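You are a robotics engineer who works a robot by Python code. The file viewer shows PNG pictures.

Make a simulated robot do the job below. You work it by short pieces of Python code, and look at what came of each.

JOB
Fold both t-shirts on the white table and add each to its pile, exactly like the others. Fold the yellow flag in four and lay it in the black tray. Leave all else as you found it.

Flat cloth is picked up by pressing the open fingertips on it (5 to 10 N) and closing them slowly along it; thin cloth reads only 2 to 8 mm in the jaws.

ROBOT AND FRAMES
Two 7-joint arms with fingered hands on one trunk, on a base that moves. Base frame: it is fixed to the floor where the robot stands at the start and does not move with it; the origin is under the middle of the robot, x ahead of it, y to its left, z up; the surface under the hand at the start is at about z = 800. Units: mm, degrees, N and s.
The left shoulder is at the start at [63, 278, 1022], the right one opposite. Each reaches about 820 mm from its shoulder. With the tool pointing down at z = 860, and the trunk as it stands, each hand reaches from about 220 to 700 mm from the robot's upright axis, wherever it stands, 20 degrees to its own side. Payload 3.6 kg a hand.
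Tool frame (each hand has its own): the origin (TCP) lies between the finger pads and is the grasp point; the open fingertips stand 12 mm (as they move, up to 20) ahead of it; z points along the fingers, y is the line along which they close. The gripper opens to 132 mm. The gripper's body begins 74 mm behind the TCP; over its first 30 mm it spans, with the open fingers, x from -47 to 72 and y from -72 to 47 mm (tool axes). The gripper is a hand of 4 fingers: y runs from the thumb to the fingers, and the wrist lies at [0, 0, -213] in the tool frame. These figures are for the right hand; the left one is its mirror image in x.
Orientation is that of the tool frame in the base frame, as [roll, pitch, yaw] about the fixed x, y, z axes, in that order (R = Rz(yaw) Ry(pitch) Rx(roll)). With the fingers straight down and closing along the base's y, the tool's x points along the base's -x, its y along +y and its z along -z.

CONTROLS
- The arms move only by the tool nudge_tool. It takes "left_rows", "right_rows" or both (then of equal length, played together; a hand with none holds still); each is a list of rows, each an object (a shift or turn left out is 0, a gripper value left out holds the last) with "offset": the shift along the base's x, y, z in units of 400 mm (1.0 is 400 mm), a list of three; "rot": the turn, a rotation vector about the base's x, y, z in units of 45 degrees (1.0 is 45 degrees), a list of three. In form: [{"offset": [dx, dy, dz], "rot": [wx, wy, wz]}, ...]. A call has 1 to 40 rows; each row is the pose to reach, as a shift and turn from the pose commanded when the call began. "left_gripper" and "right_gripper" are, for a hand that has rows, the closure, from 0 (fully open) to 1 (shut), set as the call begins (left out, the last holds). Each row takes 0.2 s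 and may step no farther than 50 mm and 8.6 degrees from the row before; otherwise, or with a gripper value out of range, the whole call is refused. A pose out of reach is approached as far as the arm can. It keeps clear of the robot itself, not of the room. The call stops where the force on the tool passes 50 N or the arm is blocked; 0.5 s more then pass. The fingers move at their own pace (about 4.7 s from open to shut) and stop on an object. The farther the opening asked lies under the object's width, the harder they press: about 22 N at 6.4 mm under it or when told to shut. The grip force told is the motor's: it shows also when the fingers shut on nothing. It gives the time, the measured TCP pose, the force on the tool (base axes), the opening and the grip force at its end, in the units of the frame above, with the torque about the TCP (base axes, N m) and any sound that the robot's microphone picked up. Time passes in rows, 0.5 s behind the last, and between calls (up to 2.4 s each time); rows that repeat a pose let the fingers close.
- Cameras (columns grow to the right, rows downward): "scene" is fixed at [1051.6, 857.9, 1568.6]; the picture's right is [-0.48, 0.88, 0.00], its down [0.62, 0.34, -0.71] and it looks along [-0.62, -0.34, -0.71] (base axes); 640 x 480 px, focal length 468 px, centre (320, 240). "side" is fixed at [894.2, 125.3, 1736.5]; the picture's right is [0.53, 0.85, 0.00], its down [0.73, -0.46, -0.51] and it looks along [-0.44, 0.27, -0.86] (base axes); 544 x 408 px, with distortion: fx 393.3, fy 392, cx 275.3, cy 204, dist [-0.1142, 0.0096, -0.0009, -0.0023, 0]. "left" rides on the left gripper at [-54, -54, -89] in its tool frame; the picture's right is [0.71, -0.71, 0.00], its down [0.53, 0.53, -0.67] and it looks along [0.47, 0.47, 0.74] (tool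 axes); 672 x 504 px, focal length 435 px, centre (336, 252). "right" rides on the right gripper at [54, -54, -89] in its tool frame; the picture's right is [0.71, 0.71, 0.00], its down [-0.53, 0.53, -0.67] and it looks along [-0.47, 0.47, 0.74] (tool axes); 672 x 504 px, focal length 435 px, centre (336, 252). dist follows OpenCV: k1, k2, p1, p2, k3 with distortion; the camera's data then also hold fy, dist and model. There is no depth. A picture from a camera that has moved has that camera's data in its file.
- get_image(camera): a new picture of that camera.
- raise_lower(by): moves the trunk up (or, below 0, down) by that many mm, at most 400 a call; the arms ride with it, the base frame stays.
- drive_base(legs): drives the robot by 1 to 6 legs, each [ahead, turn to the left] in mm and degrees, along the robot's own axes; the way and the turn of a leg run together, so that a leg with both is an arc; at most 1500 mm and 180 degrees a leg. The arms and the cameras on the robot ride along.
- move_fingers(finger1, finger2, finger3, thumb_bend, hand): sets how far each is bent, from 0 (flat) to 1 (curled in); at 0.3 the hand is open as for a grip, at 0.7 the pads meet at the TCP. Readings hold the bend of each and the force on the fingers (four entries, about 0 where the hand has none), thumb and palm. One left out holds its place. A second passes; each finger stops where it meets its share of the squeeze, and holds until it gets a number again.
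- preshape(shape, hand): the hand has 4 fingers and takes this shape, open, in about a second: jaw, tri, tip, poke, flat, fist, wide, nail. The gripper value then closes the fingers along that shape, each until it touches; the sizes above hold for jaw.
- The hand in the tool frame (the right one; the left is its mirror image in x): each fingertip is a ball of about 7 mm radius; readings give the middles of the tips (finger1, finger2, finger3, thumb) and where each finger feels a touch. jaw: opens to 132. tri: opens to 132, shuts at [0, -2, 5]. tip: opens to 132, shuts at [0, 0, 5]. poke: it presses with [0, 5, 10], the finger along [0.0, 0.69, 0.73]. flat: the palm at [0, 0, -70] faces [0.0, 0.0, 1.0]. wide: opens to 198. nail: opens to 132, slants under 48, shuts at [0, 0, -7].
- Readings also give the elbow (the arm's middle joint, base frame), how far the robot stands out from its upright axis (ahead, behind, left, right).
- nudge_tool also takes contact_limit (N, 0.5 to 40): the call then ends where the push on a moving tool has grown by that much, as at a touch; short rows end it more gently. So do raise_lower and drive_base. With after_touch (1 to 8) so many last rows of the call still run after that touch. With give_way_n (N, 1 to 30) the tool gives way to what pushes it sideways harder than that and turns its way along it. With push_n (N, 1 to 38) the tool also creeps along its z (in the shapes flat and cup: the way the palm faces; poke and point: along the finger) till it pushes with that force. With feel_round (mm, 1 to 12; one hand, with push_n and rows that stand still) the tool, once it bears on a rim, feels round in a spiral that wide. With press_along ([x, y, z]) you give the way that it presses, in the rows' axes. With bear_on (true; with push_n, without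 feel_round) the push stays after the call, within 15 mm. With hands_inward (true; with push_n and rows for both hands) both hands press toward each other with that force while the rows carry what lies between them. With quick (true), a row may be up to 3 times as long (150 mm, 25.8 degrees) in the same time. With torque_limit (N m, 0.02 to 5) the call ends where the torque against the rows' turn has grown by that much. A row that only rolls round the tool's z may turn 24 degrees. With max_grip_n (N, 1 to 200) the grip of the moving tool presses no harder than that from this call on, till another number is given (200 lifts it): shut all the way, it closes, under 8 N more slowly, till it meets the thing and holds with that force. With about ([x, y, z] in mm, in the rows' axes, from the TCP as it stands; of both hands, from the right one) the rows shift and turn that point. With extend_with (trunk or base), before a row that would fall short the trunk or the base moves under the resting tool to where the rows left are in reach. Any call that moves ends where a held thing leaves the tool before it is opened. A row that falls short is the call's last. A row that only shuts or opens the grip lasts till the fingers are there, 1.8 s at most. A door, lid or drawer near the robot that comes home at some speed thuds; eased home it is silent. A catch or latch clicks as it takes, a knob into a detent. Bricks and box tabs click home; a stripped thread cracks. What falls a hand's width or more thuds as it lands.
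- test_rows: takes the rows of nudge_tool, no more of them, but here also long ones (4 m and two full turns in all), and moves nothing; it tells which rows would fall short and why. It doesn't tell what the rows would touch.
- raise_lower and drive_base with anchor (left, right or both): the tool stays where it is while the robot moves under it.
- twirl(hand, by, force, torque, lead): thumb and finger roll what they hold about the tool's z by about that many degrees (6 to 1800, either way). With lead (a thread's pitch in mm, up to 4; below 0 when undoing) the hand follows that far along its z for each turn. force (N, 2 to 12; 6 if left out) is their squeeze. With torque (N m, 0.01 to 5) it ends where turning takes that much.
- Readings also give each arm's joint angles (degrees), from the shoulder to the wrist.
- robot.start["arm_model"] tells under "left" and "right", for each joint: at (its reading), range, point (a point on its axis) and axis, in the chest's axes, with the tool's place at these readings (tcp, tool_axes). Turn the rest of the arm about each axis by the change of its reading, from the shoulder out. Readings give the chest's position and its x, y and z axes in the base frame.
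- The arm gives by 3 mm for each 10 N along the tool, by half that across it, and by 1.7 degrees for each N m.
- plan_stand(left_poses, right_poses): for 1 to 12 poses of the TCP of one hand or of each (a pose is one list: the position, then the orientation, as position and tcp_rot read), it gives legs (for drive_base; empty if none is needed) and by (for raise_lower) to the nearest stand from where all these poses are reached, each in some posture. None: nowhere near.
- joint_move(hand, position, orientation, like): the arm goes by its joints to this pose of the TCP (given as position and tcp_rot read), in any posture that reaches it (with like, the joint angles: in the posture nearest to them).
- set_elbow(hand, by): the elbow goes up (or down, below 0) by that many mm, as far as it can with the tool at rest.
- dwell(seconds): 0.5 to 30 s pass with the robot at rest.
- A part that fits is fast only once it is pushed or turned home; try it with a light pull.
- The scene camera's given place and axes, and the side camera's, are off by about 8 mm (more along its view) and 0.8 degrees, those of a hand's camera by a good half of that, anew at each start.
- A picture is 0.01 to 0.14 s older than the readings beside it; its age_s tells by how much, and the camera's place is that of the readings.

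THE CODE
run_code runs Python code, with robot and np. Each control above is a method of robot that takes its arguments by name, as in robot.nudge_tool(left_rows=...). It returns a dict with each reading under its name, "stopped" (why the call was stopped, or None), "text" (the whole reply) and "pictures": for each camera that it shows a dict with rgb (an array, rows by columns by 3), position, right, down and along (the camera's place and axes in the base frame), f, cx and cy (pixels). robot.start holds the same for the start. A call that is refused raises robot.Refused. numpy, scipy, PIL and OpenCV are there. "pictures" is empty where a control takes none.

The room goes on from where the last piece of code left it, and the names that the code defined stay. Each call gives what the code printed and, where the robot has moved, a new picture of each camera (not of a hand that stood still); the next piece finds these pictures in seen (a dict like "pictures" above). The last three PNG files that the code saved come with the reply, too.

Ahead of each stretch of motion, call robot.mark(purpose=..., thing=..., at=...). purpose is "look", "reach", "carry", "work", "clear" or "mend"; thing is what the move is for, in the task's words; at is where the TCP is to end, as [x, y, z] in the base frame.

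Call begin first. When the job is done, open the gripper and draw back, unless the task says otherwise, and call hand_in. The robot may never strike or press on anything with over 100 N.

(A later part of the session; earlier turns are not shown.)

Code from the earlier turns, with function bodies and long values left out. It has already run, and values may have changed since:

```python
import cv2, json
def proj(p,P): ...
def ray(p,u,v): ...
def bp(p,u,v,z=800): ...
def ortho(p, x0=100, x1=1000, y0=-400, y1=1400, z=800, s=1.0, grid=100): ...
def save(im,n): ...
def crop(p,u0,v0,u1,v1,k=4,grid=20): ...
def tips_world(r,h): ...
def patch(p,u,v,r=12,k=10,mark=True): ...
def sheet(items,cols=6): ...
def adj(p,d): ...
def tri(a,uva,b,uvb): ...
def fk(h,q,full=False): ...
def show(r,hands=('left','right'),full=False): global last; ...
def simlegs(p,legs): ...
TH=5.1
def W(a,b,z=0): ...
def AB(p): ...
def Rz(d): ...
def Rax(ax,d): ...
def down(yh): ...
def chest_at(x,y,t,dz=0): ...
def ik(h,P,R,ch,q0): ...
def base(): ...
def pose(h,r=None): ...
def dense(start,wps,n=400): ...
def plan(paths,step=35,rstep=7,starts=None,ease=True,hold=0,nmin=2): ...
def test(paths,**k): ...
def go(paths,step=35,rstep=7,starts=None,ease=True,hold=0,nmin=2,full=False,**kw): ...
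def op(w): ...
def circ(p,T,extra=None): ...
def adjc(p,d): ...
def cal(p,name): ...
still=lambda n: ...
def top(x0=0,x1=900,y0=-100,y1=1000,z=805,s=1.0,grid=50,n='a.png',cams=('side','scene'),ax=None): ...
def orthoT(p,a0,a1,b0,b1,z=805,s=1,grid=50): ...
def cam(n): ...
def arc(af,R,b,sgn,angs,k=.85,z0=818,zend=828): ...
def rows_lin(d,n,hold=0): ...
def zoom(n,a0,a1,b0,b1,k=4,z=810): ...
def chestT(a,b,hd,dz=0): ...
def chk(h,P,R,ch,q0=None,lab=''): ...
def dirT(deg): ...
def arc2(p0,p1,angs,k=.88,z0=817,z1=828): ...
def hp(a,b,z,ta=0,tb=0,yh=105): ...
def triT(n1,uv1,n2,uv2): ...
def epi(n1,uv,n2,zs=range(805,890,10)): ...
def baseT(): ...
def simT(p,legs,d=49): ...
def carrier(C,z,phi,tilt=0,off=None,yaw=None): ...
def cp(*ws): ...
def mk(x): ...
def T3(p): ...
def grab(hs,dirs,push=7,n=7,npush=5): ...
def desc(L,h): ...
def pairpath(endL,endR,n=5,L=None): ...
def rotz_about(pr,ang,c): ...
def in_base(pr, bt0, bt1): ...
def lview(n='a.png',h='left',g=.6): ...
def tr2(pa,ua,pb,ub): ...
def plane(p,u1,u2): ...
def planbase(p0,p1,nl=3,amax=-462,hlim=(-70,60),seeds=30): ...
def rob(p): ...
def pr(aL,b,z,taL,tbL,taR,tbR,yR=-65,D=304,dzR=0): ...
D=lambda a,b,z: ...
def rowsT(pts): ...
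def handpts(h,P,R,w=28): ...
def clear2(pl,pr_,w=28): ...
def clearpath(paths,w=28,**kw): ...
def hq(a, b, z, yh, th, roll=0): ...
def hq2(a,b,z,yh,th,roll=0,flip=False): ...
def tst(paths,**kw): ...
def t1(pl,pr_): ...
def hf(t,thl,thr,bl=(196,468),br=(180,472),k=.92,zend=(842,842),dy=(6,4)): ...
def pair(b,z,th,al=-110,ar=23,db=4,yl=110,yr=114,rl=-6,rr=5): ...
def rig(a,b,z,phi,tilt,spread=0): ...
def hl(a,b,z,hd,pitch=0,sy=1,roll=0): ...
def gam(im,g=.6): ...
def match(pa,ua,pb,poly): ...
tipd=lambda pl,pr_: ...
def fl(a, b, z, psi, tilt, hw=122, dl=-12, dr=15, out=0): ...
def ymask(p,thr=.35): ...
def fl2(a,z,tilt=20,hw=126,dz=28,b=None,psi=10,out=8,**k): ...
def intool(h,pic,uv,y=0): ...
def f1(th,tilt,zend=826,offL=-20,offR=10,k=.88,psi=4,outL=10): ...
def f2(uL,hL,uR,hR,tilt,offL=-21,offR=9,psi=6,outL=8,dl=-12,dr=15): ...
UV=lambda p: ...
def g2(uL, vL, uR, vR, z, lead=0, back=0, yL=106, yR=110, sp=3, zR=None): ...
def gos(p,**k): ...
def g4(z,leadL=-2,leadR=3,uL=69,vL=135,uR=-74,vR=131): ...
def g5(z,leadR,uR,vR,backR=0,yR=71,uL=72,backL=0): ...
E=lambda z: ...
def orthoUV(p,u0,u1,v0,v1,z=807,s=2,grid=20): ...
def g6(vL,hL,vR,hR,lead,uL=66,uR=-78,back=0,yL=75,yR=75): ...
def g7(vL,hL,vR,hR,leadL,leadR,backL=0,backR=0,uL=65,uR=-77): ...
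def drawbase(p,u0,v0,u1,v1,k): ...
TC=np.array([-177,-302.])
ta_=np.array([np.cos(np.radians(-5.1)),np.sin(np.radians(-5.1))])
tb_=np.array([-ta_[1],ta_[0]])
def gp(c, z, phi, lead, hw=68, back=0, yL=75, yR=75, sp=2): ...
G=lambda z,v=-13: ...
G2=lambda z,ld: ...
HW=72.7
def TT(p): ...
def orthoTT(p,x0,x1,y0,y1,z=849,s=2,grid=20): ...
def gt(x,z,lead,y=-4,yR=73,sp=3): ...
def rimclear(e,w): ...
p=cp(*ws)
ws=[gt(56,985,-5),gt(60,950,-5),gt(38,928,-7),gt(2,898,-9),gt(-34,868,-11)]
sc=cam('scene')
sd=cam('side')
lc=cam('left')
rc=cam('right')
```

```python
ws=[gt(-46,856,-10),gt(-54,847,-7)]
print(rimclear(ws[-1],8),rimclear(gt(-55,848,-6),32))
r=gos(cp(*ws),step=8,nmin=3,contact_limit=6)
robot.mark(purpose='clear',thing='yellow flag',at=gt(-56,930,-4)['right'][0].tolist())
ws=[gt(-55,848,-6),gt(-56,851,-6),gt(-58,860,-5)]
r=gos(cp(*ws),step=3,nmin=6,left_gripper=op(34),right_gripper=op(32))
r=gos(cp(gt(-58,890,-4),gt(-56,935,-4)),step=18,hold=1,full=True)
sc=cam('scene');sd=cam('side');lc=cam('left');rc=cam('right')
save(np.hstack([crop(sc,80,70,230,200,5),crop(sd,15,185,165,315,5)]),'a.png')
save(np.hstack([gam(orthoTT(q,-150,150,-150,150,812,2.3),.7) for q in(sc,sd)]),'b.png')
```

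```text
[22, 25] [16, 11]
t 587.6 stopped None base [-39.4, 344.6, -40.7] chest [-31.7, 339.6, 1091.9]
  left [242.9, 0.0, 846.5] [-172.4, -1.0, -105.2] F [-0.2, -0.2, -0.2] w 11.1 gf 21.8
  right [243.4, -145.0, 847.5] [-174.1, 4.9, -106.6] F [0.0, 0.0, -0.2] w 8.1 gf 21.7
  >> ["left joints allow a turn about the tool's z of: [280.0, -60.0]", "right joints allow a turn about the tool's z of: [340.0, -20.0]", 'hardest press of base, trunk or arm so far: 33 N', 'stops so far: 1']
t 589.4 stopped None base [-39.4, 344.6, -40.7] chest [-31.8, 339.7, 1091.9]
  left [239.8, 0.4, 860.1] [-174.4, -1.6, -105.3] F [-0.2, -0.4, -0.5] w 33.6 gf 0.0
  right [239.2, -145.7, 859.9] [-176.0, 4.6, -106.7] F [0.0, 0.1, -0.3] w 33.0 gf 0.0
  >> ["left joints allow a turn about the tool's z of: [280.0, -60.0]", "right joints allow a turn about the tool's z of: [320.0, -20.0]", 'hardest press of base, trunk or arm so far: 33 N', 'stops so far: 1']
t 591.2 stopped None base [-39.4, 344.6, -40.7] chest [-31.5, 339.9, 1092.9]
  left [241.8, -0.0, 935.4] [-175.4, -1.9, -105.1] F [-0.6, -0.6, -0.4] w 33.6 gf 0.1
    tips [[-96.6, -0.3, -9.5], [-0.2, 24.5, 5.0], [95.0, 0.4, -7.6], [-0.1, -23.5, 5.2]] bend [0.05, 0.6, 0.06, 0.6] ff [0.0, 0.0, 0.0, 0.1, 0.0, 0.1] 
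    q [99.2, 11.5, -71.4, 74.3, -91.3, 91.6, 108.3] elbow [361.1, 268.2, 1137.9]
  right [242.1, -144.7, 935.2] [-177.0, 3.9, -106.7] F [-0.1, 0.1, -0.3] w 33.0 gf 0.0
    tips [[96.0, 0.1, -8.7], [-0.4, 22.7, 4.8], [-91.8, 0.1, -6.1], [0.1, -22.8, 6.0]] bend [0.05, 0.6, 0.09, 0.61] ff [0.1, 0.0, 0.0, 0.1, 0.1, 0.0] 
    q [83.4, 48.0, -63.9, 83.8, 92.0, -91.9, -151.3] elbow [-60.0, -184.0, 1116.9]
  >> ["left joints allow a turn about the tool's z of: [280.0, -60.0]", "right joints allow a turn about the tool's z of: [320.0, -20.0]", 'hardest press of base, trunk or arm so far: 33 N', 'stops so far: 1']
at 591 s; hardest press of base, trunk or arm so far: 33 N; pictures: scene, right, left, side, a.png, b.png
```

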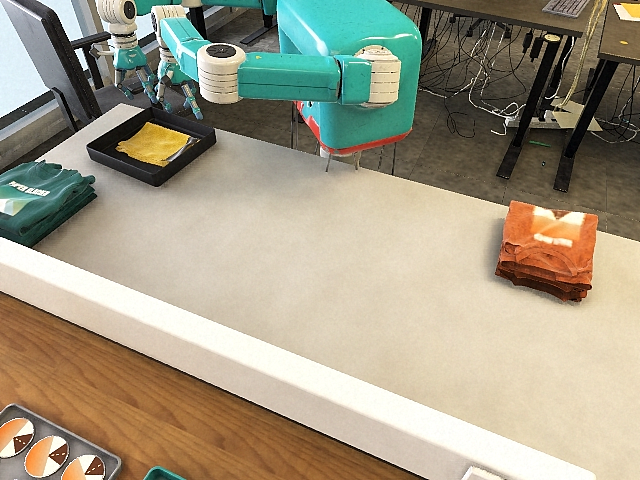

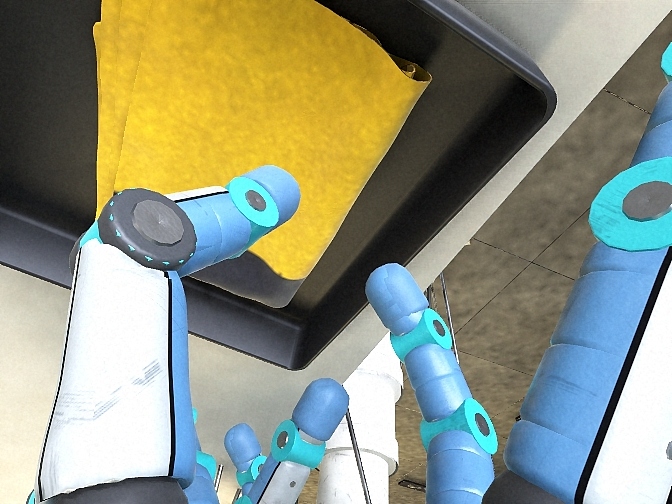

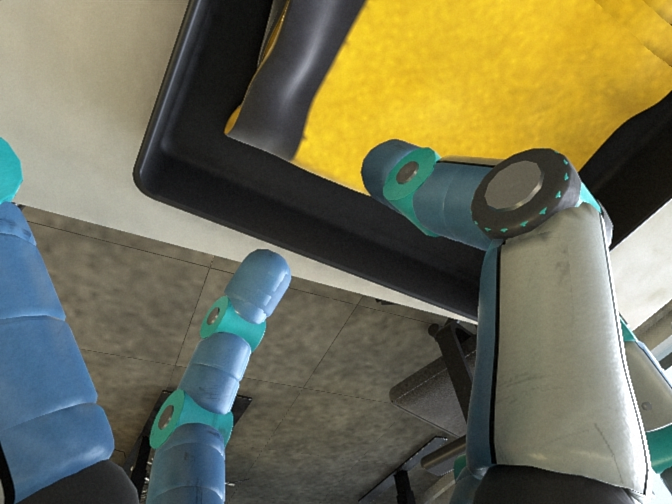

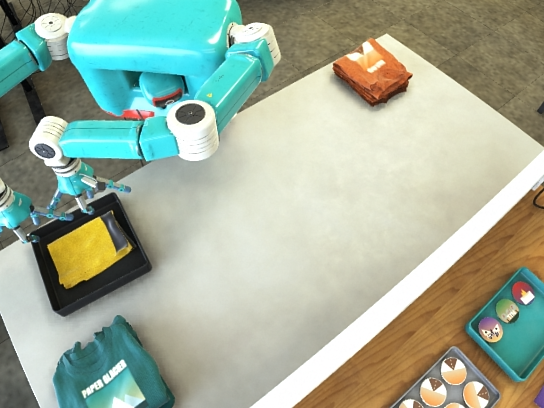

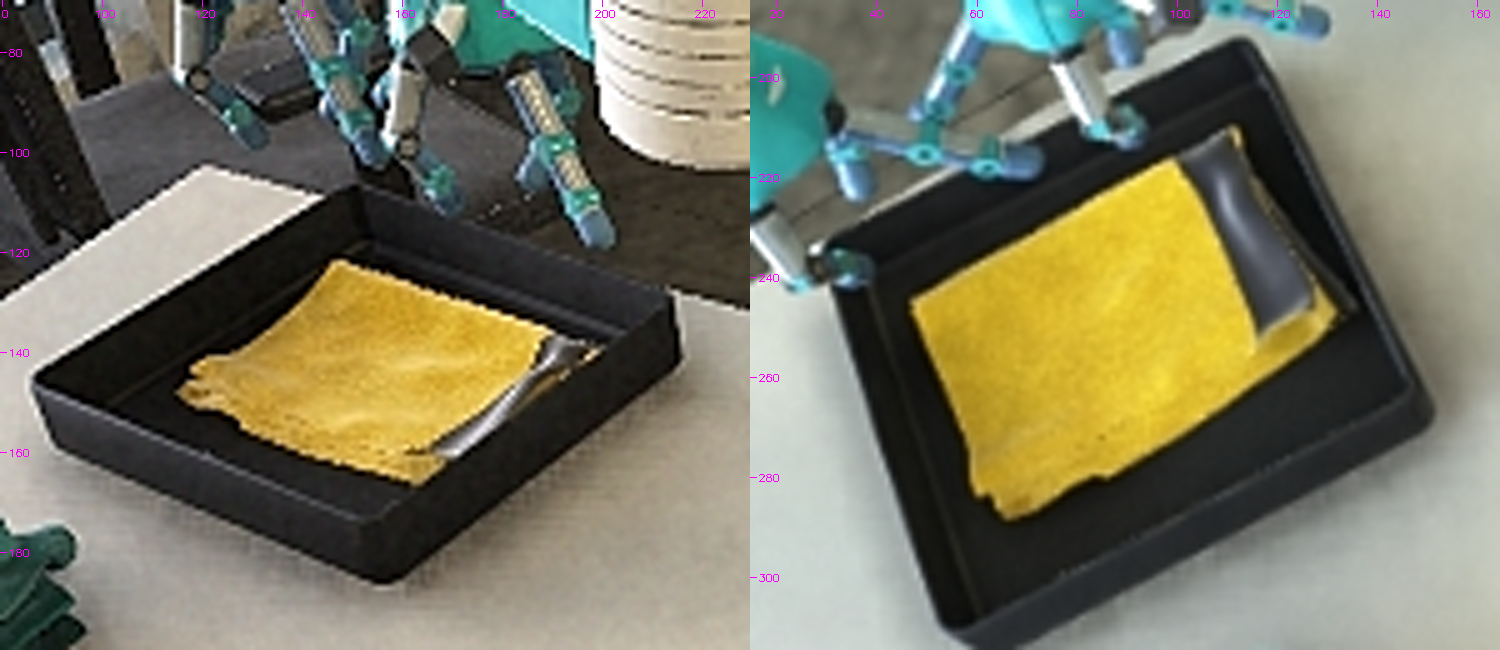

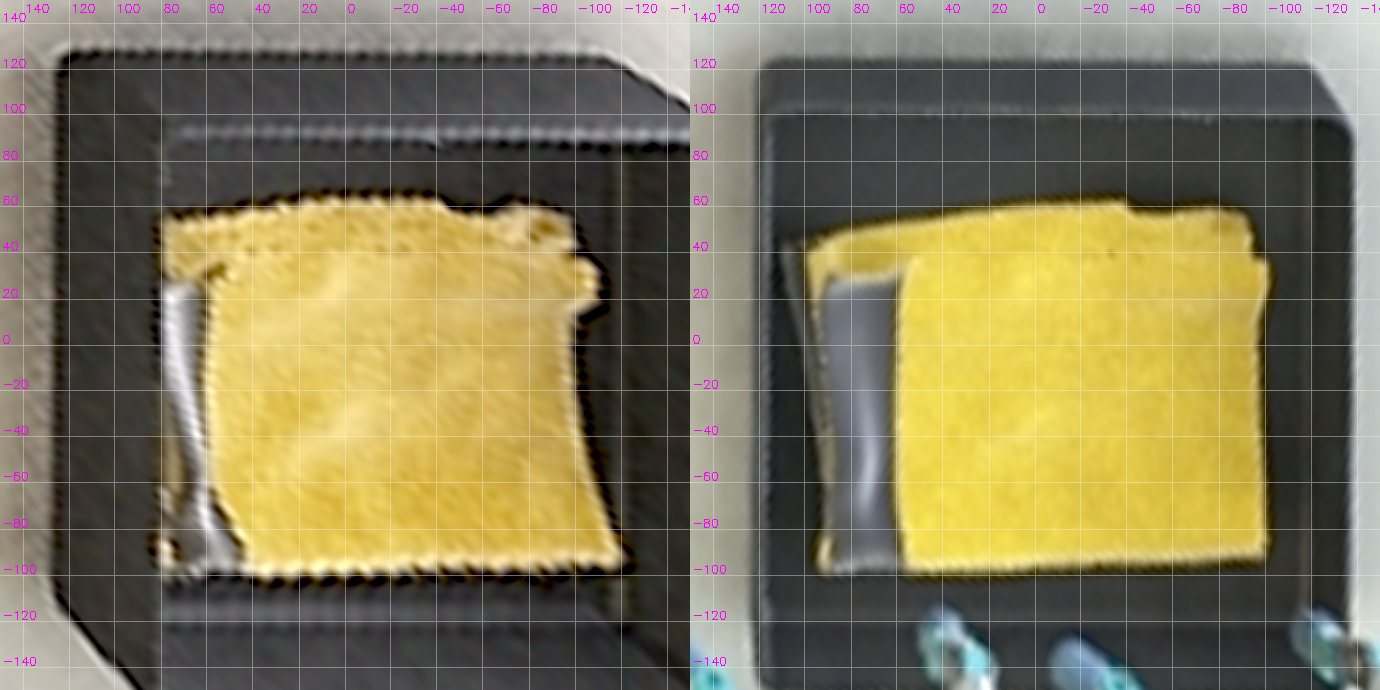

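```python
sc=cam('scene');sd=cam('side');lc=cam('left');rc=cam('right')
def T2(pa,ua,pb,ub): q,e=tri(pa,ua,pb,ub);return TT(q).round(),round(e,1)
print('crease R',T2(sc,(147,121.5),sd,(47,244)),T2(rc,(431,79),sd,(47,244)),T2(rc,(431,79),sc,(147,121.5)))
print('crease L',T2(lc,(228,135),sd,(111,211)),T2(lc,(294,161),sd,(99.5,216.5)),T2(lc,(294,161),sc,(189,136)))
save(np.hstack([gam(orthoTT(q,-130,110,-130,130,814,2.7),.8) for q in(lc,rc)]),'b.png')
save(np.hstack([crop(sc,105,110,205,175,8),crop(sd,40,205,145,290,8)[:520]]),'a.png')
save(gam(crop(rc,60,0,460,320,3),1.0),'c.png')
```

```text
crease R (array([-75., -92., 832.]), np.float64(5.1)) (array([-84., -96., 821.]), np.float64(4.8)) (array([-80., -99., 826.]), np.float64(1.8))
crease L (array([-107.,   89.,  795.]), np.float64(1.8)) (array([-98.,  55., 809.]), np.float64(1.5)) (array([-88.,  56., 824.]), np.float64(8.3))
at 591 s; hardest press of base, trunk or arm so far: 33 N; pictures: b.png, a.png, c.png
```

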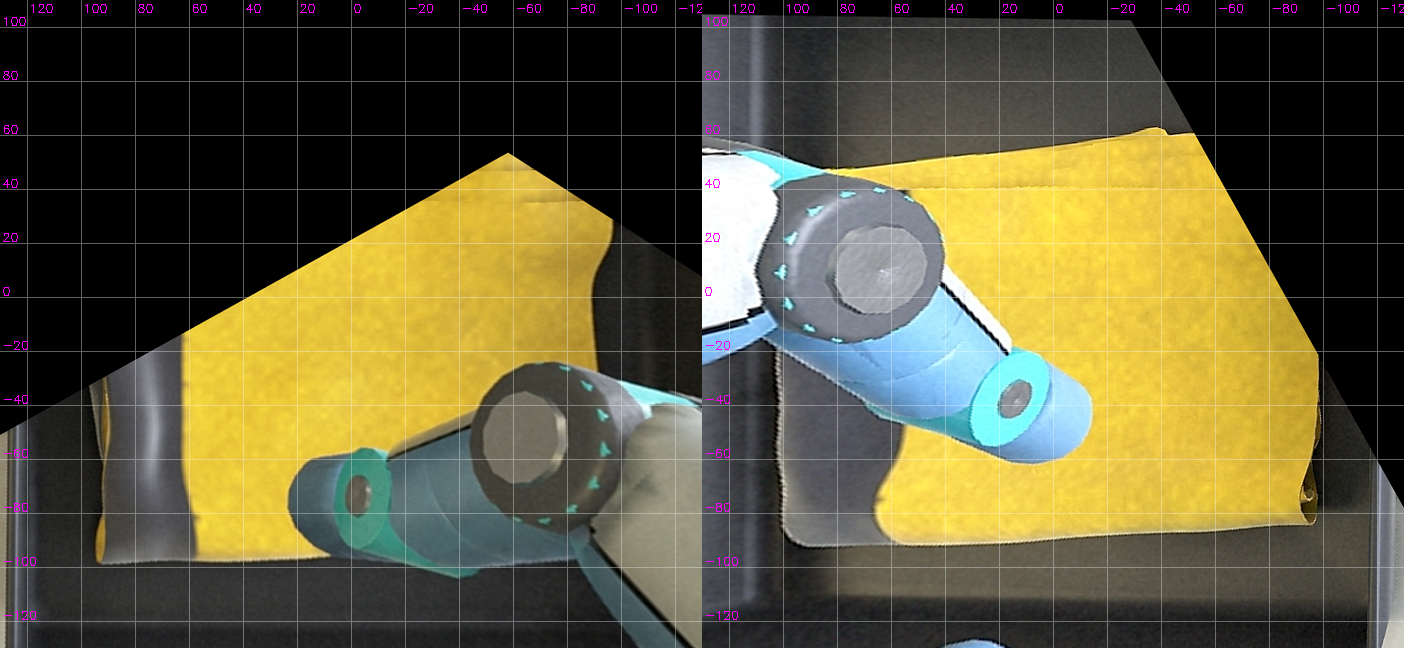

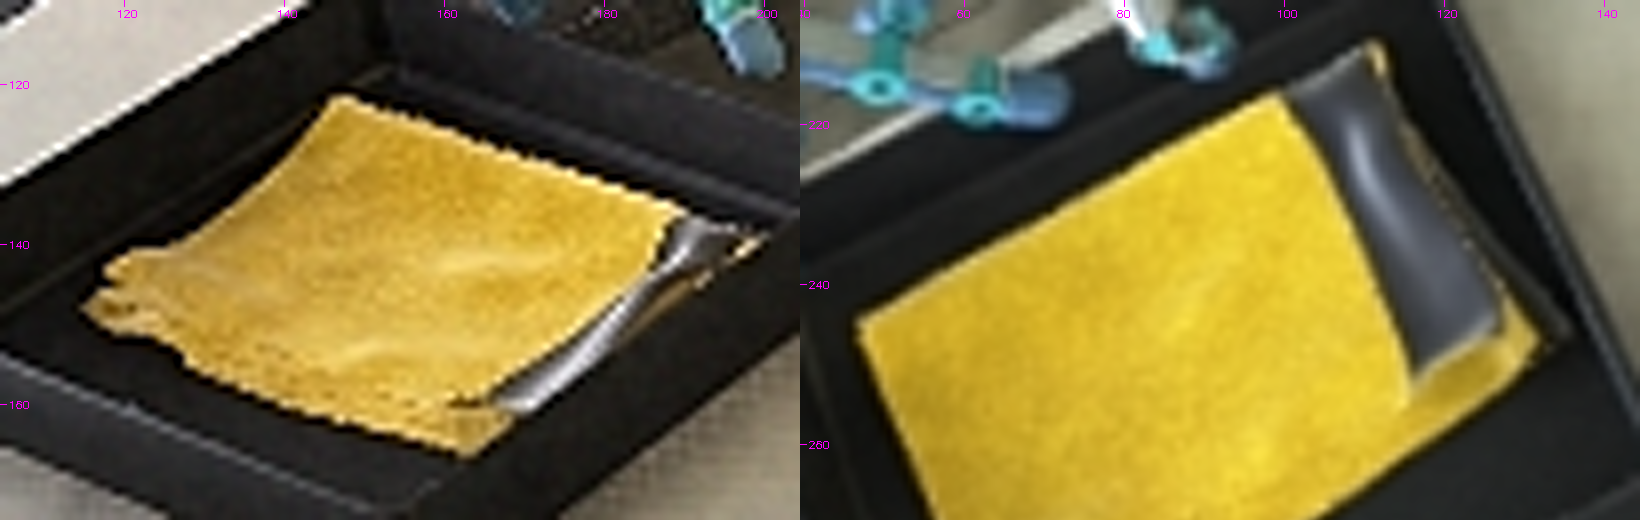

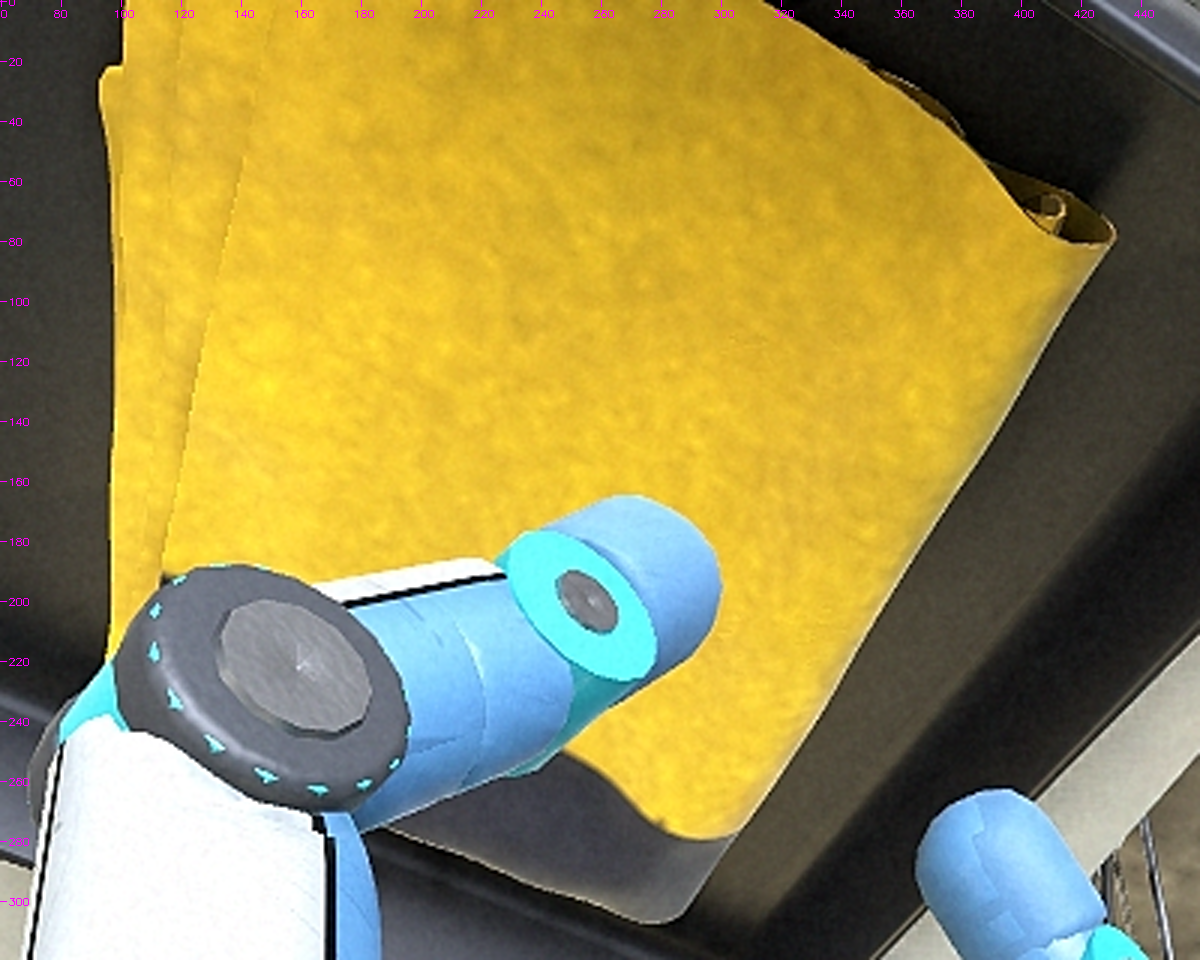

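```python
def avg(n,k=12):
    ps=[cam(n) for _ in range(k)];p=dict(ps[0]);p['rgb']=np.mean([q['rgb'].astype(float) for q in ps],0).astype(np.uint8);return p
sca=avg('scene');sda=avg('side')
def enh(im):
    g=im.astype(float);return np.clip((g-60)*1.5,0,255).astype(np.uint8)
save(np.hstack([enh(crop(sca,108,130,148,165,18)),enh(crop(sda,50,262,90,297,18))]),'a.png')
save(np.hstack([crop(sca,0,145,120,265,5),crop(sca,485,190,605,310,5)]),'b.png')
save(np.hstack([crop(sda,40,305,190,408,4),crop(sda,310,20,460,123,4)]),'c.png')
```

```text
at 591 s; hardest press of base, trunk or arm so far: 33 N; pictures: a.png, b.png, c.png
```

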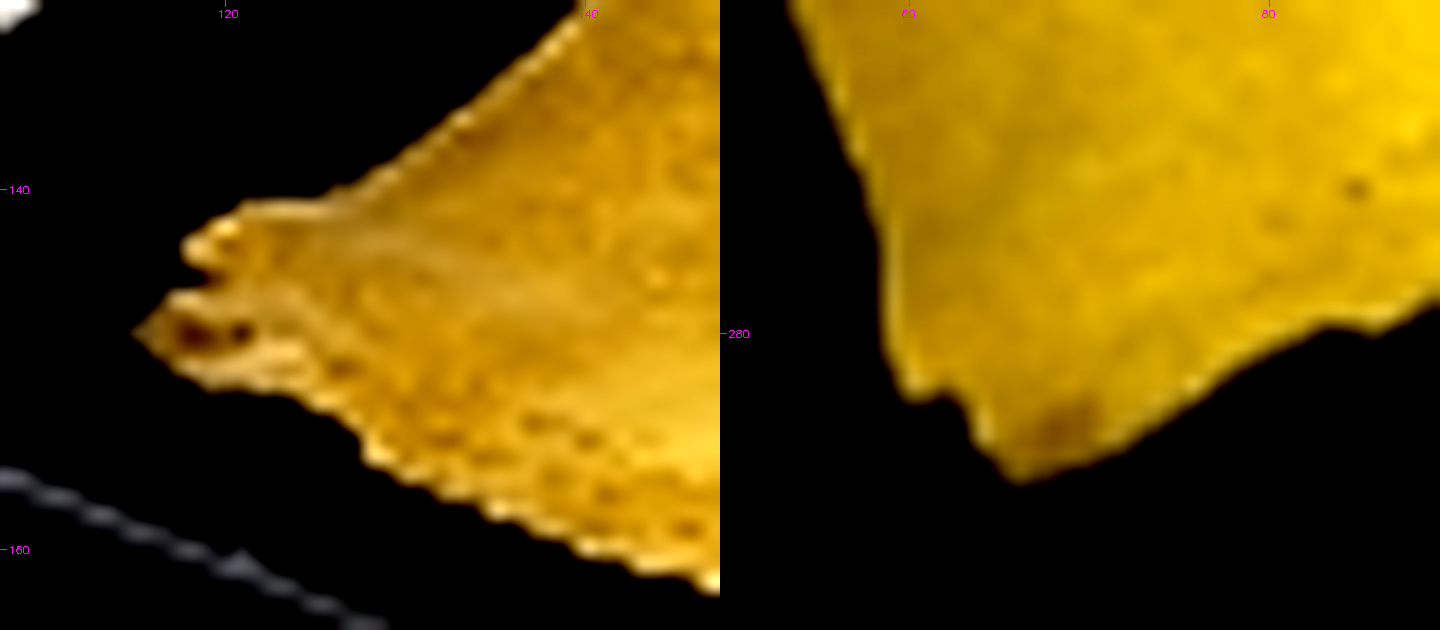

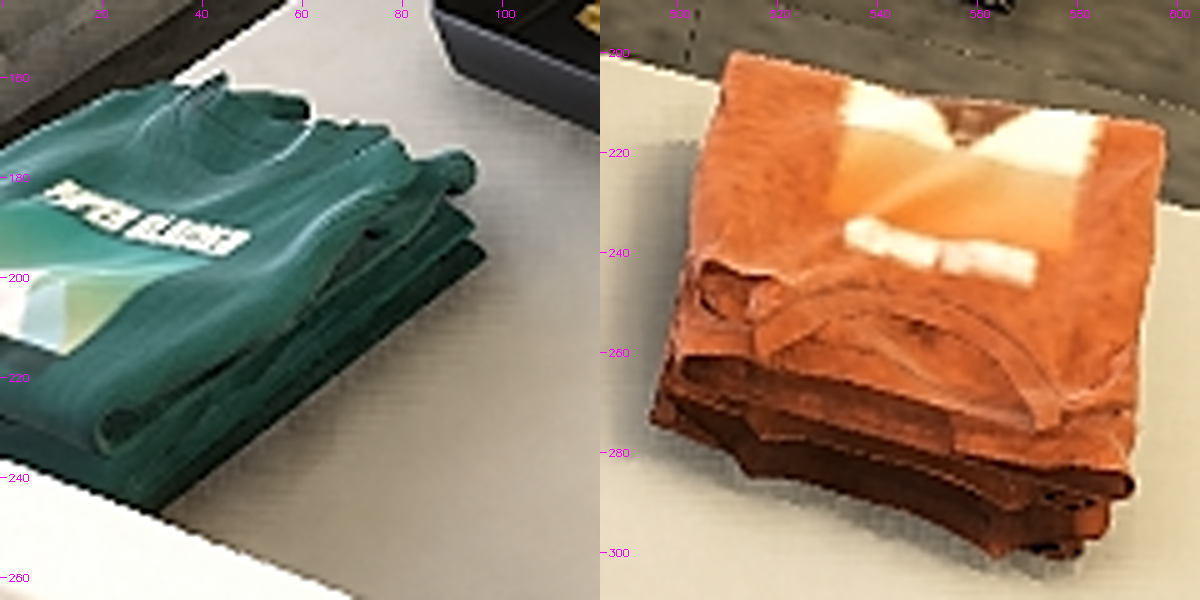

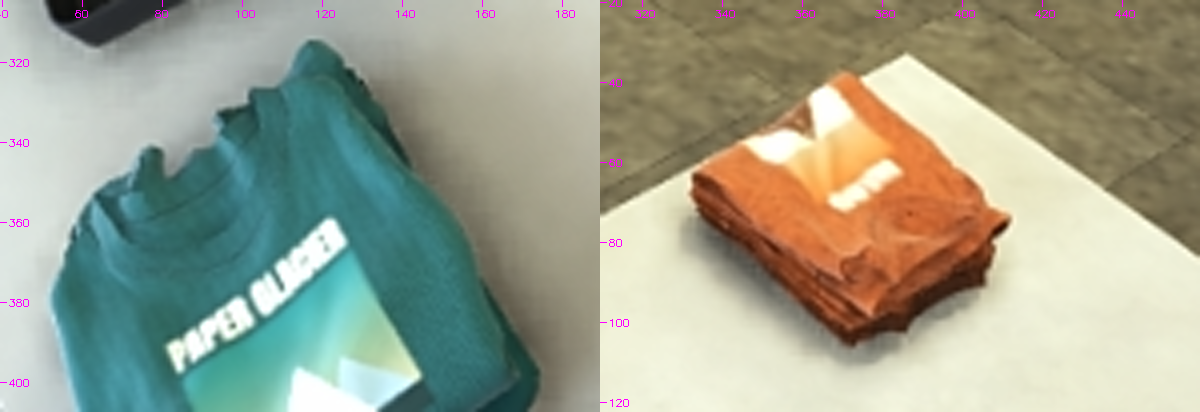

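```python
PL,RL=pose('left');PR,RR=pose('right')
p={'left':[(PL+D(8,55,40),RL),(PL+D(10,150,95),RL)],'right':[(PR+D(-8,-8,42),RR),(PR+D(-30,-15,95),RR)]}
print(tst(p,step=16),clearpath(p,w=45,step=16))
robot.mark(purpose='clear',thing='yellow flag',at=p['right'][-1][0].tolist())
r=gos(p,step=16,full=True,left_gripper=0,right_gripper=0)
sc=cam('scene');sd=cam('side')
save(np.hstack([gam(orthoTT(q,-150,150,-150,150,849,2.3),.7) for q in(sc,sd)]),'b.png')
st=robot.start['pictures']
save(np.vstack([np.hstack([st['scene']['rgb'],sc['rgb']]),np.hstack([cv2.resize(st['side']['rgb'],(640,480)),cv2.resize(sd['rgb'],(640,480))])]),'a.png')
```

```text
OK [24, 23, 27, 26, 29, 36, 45, 56, 68, 80, 93, 106, 112]
t 594.1 stopped None base [-39.4, 344.6, -40.7] chest [-31.5, 339.6, 1091.4]
  left [238.7, 150.9, 1030.8] [-175.0, -1.8, -105.3] F [-0.1, -0.6, -0.7] w 132.0 gf 0.0
    tips [[-96.6, -0.3, -9.5], [0.1, 72.9, 5.3], [95.0, 0.4, -7.6], [-0.5, -72.6, 5.0]] bend [0.05, 0.3, 0.06, 0.3] ff [0.1, 0.0, 0.0, 0.0, 0.0, 0.0] 
    q [104.1, 35.0, -63.0, 112.1, -75.9, 97.9, 126.6] elbow [431.0, 359.2, 1203.0]
  right [213.5, -162.4, 1029.9] [-176.9, 4.0, -106.7] F [0.1, 0.0, -0.1] w 131.7 gf 0.1
    tips [[96.0, 0.1, -8.7], [0.2, 72.9, 5.2], [-90.8, 0.3, -4.6], [0.4, -73.0, 5.3]] bend [0.05, 0.3, 0.1, 0.3] ff [0.0, 0.1, 0.1, 0.0, 0.1, 0.1] 
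    q [90.1, 53.6, -58.7, 82.8, 98.2, -101.8, -153.6] elbow [-79.0, -186.9, 1160.0]
  >> ["left joints allow a turn about the tool's z of: [300.0, -50.0]", "right joints allow a turn about the tool's z of: [330.0, -10.0]", 'hardest press of base, trunk or arm so far: 33 N', 'stops so far: 1']
at 594 s; hardest press of base, trunk or arm so far: 33 N; pictures: scene, right, left, side, b.png, a.png
```

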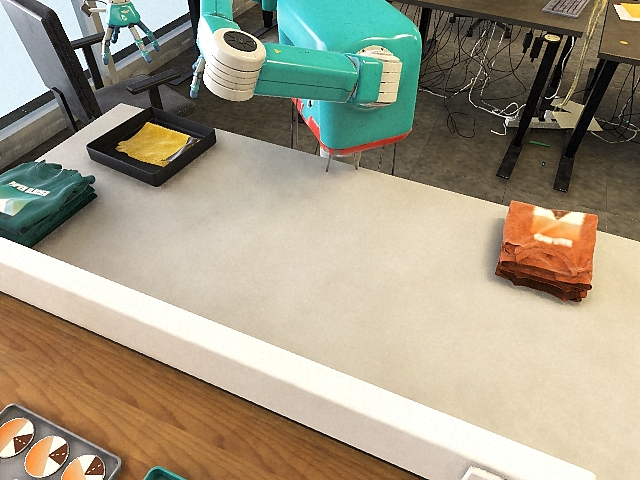

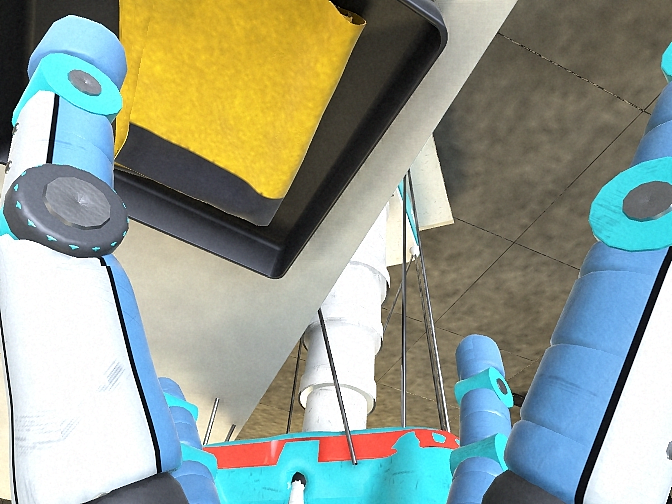

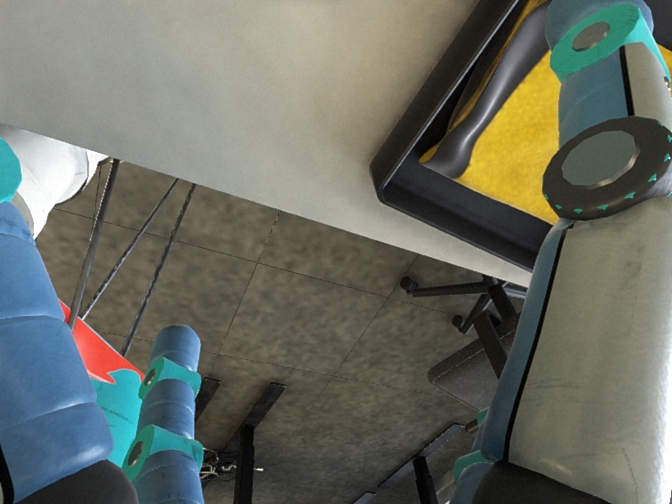

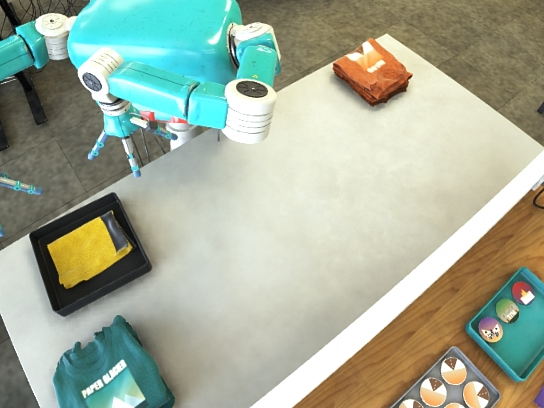

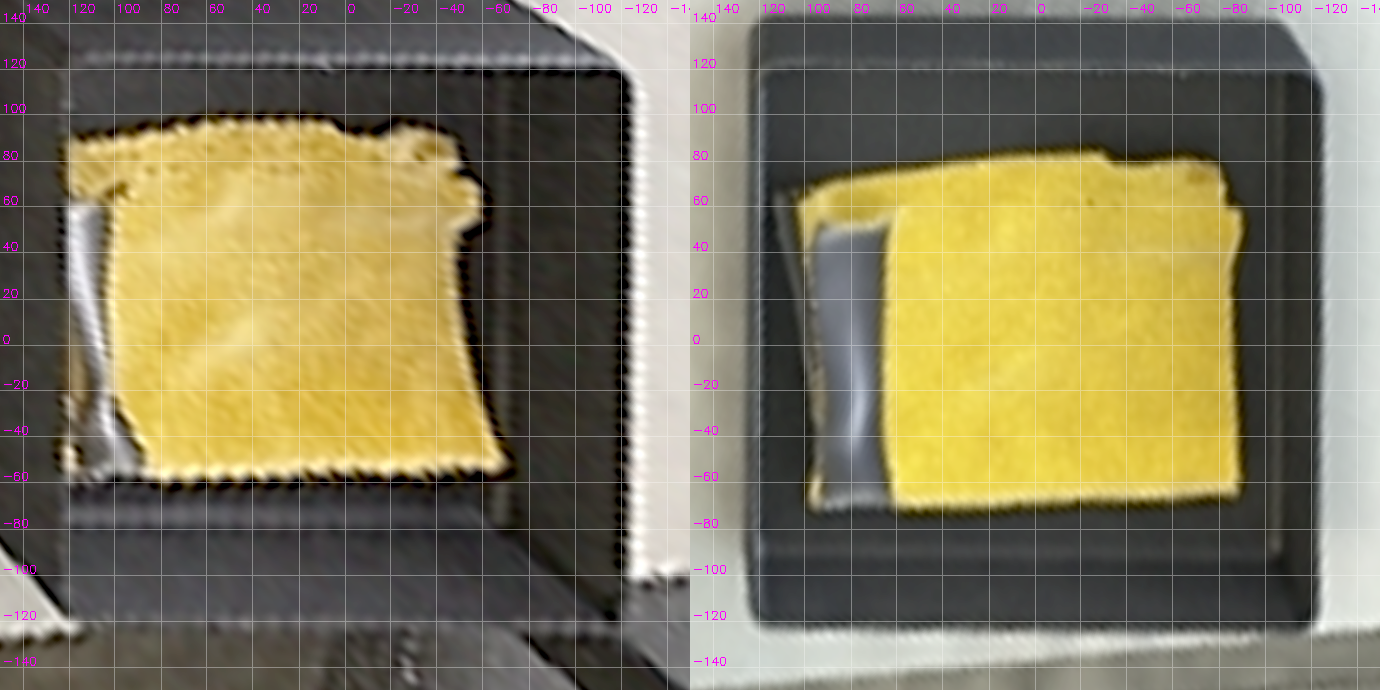

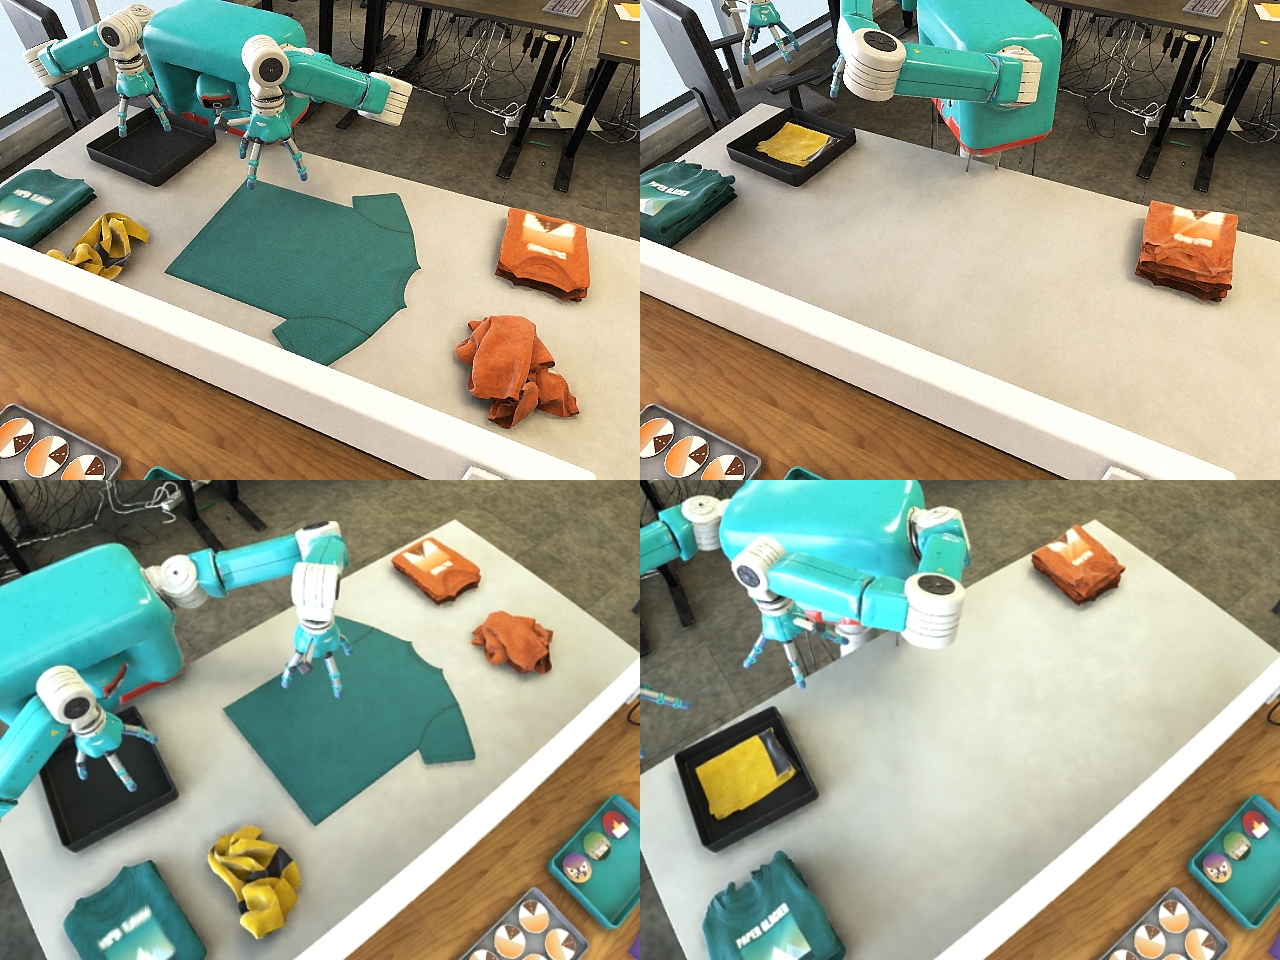

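Request:
hand_in()

```text
Handed in.
```

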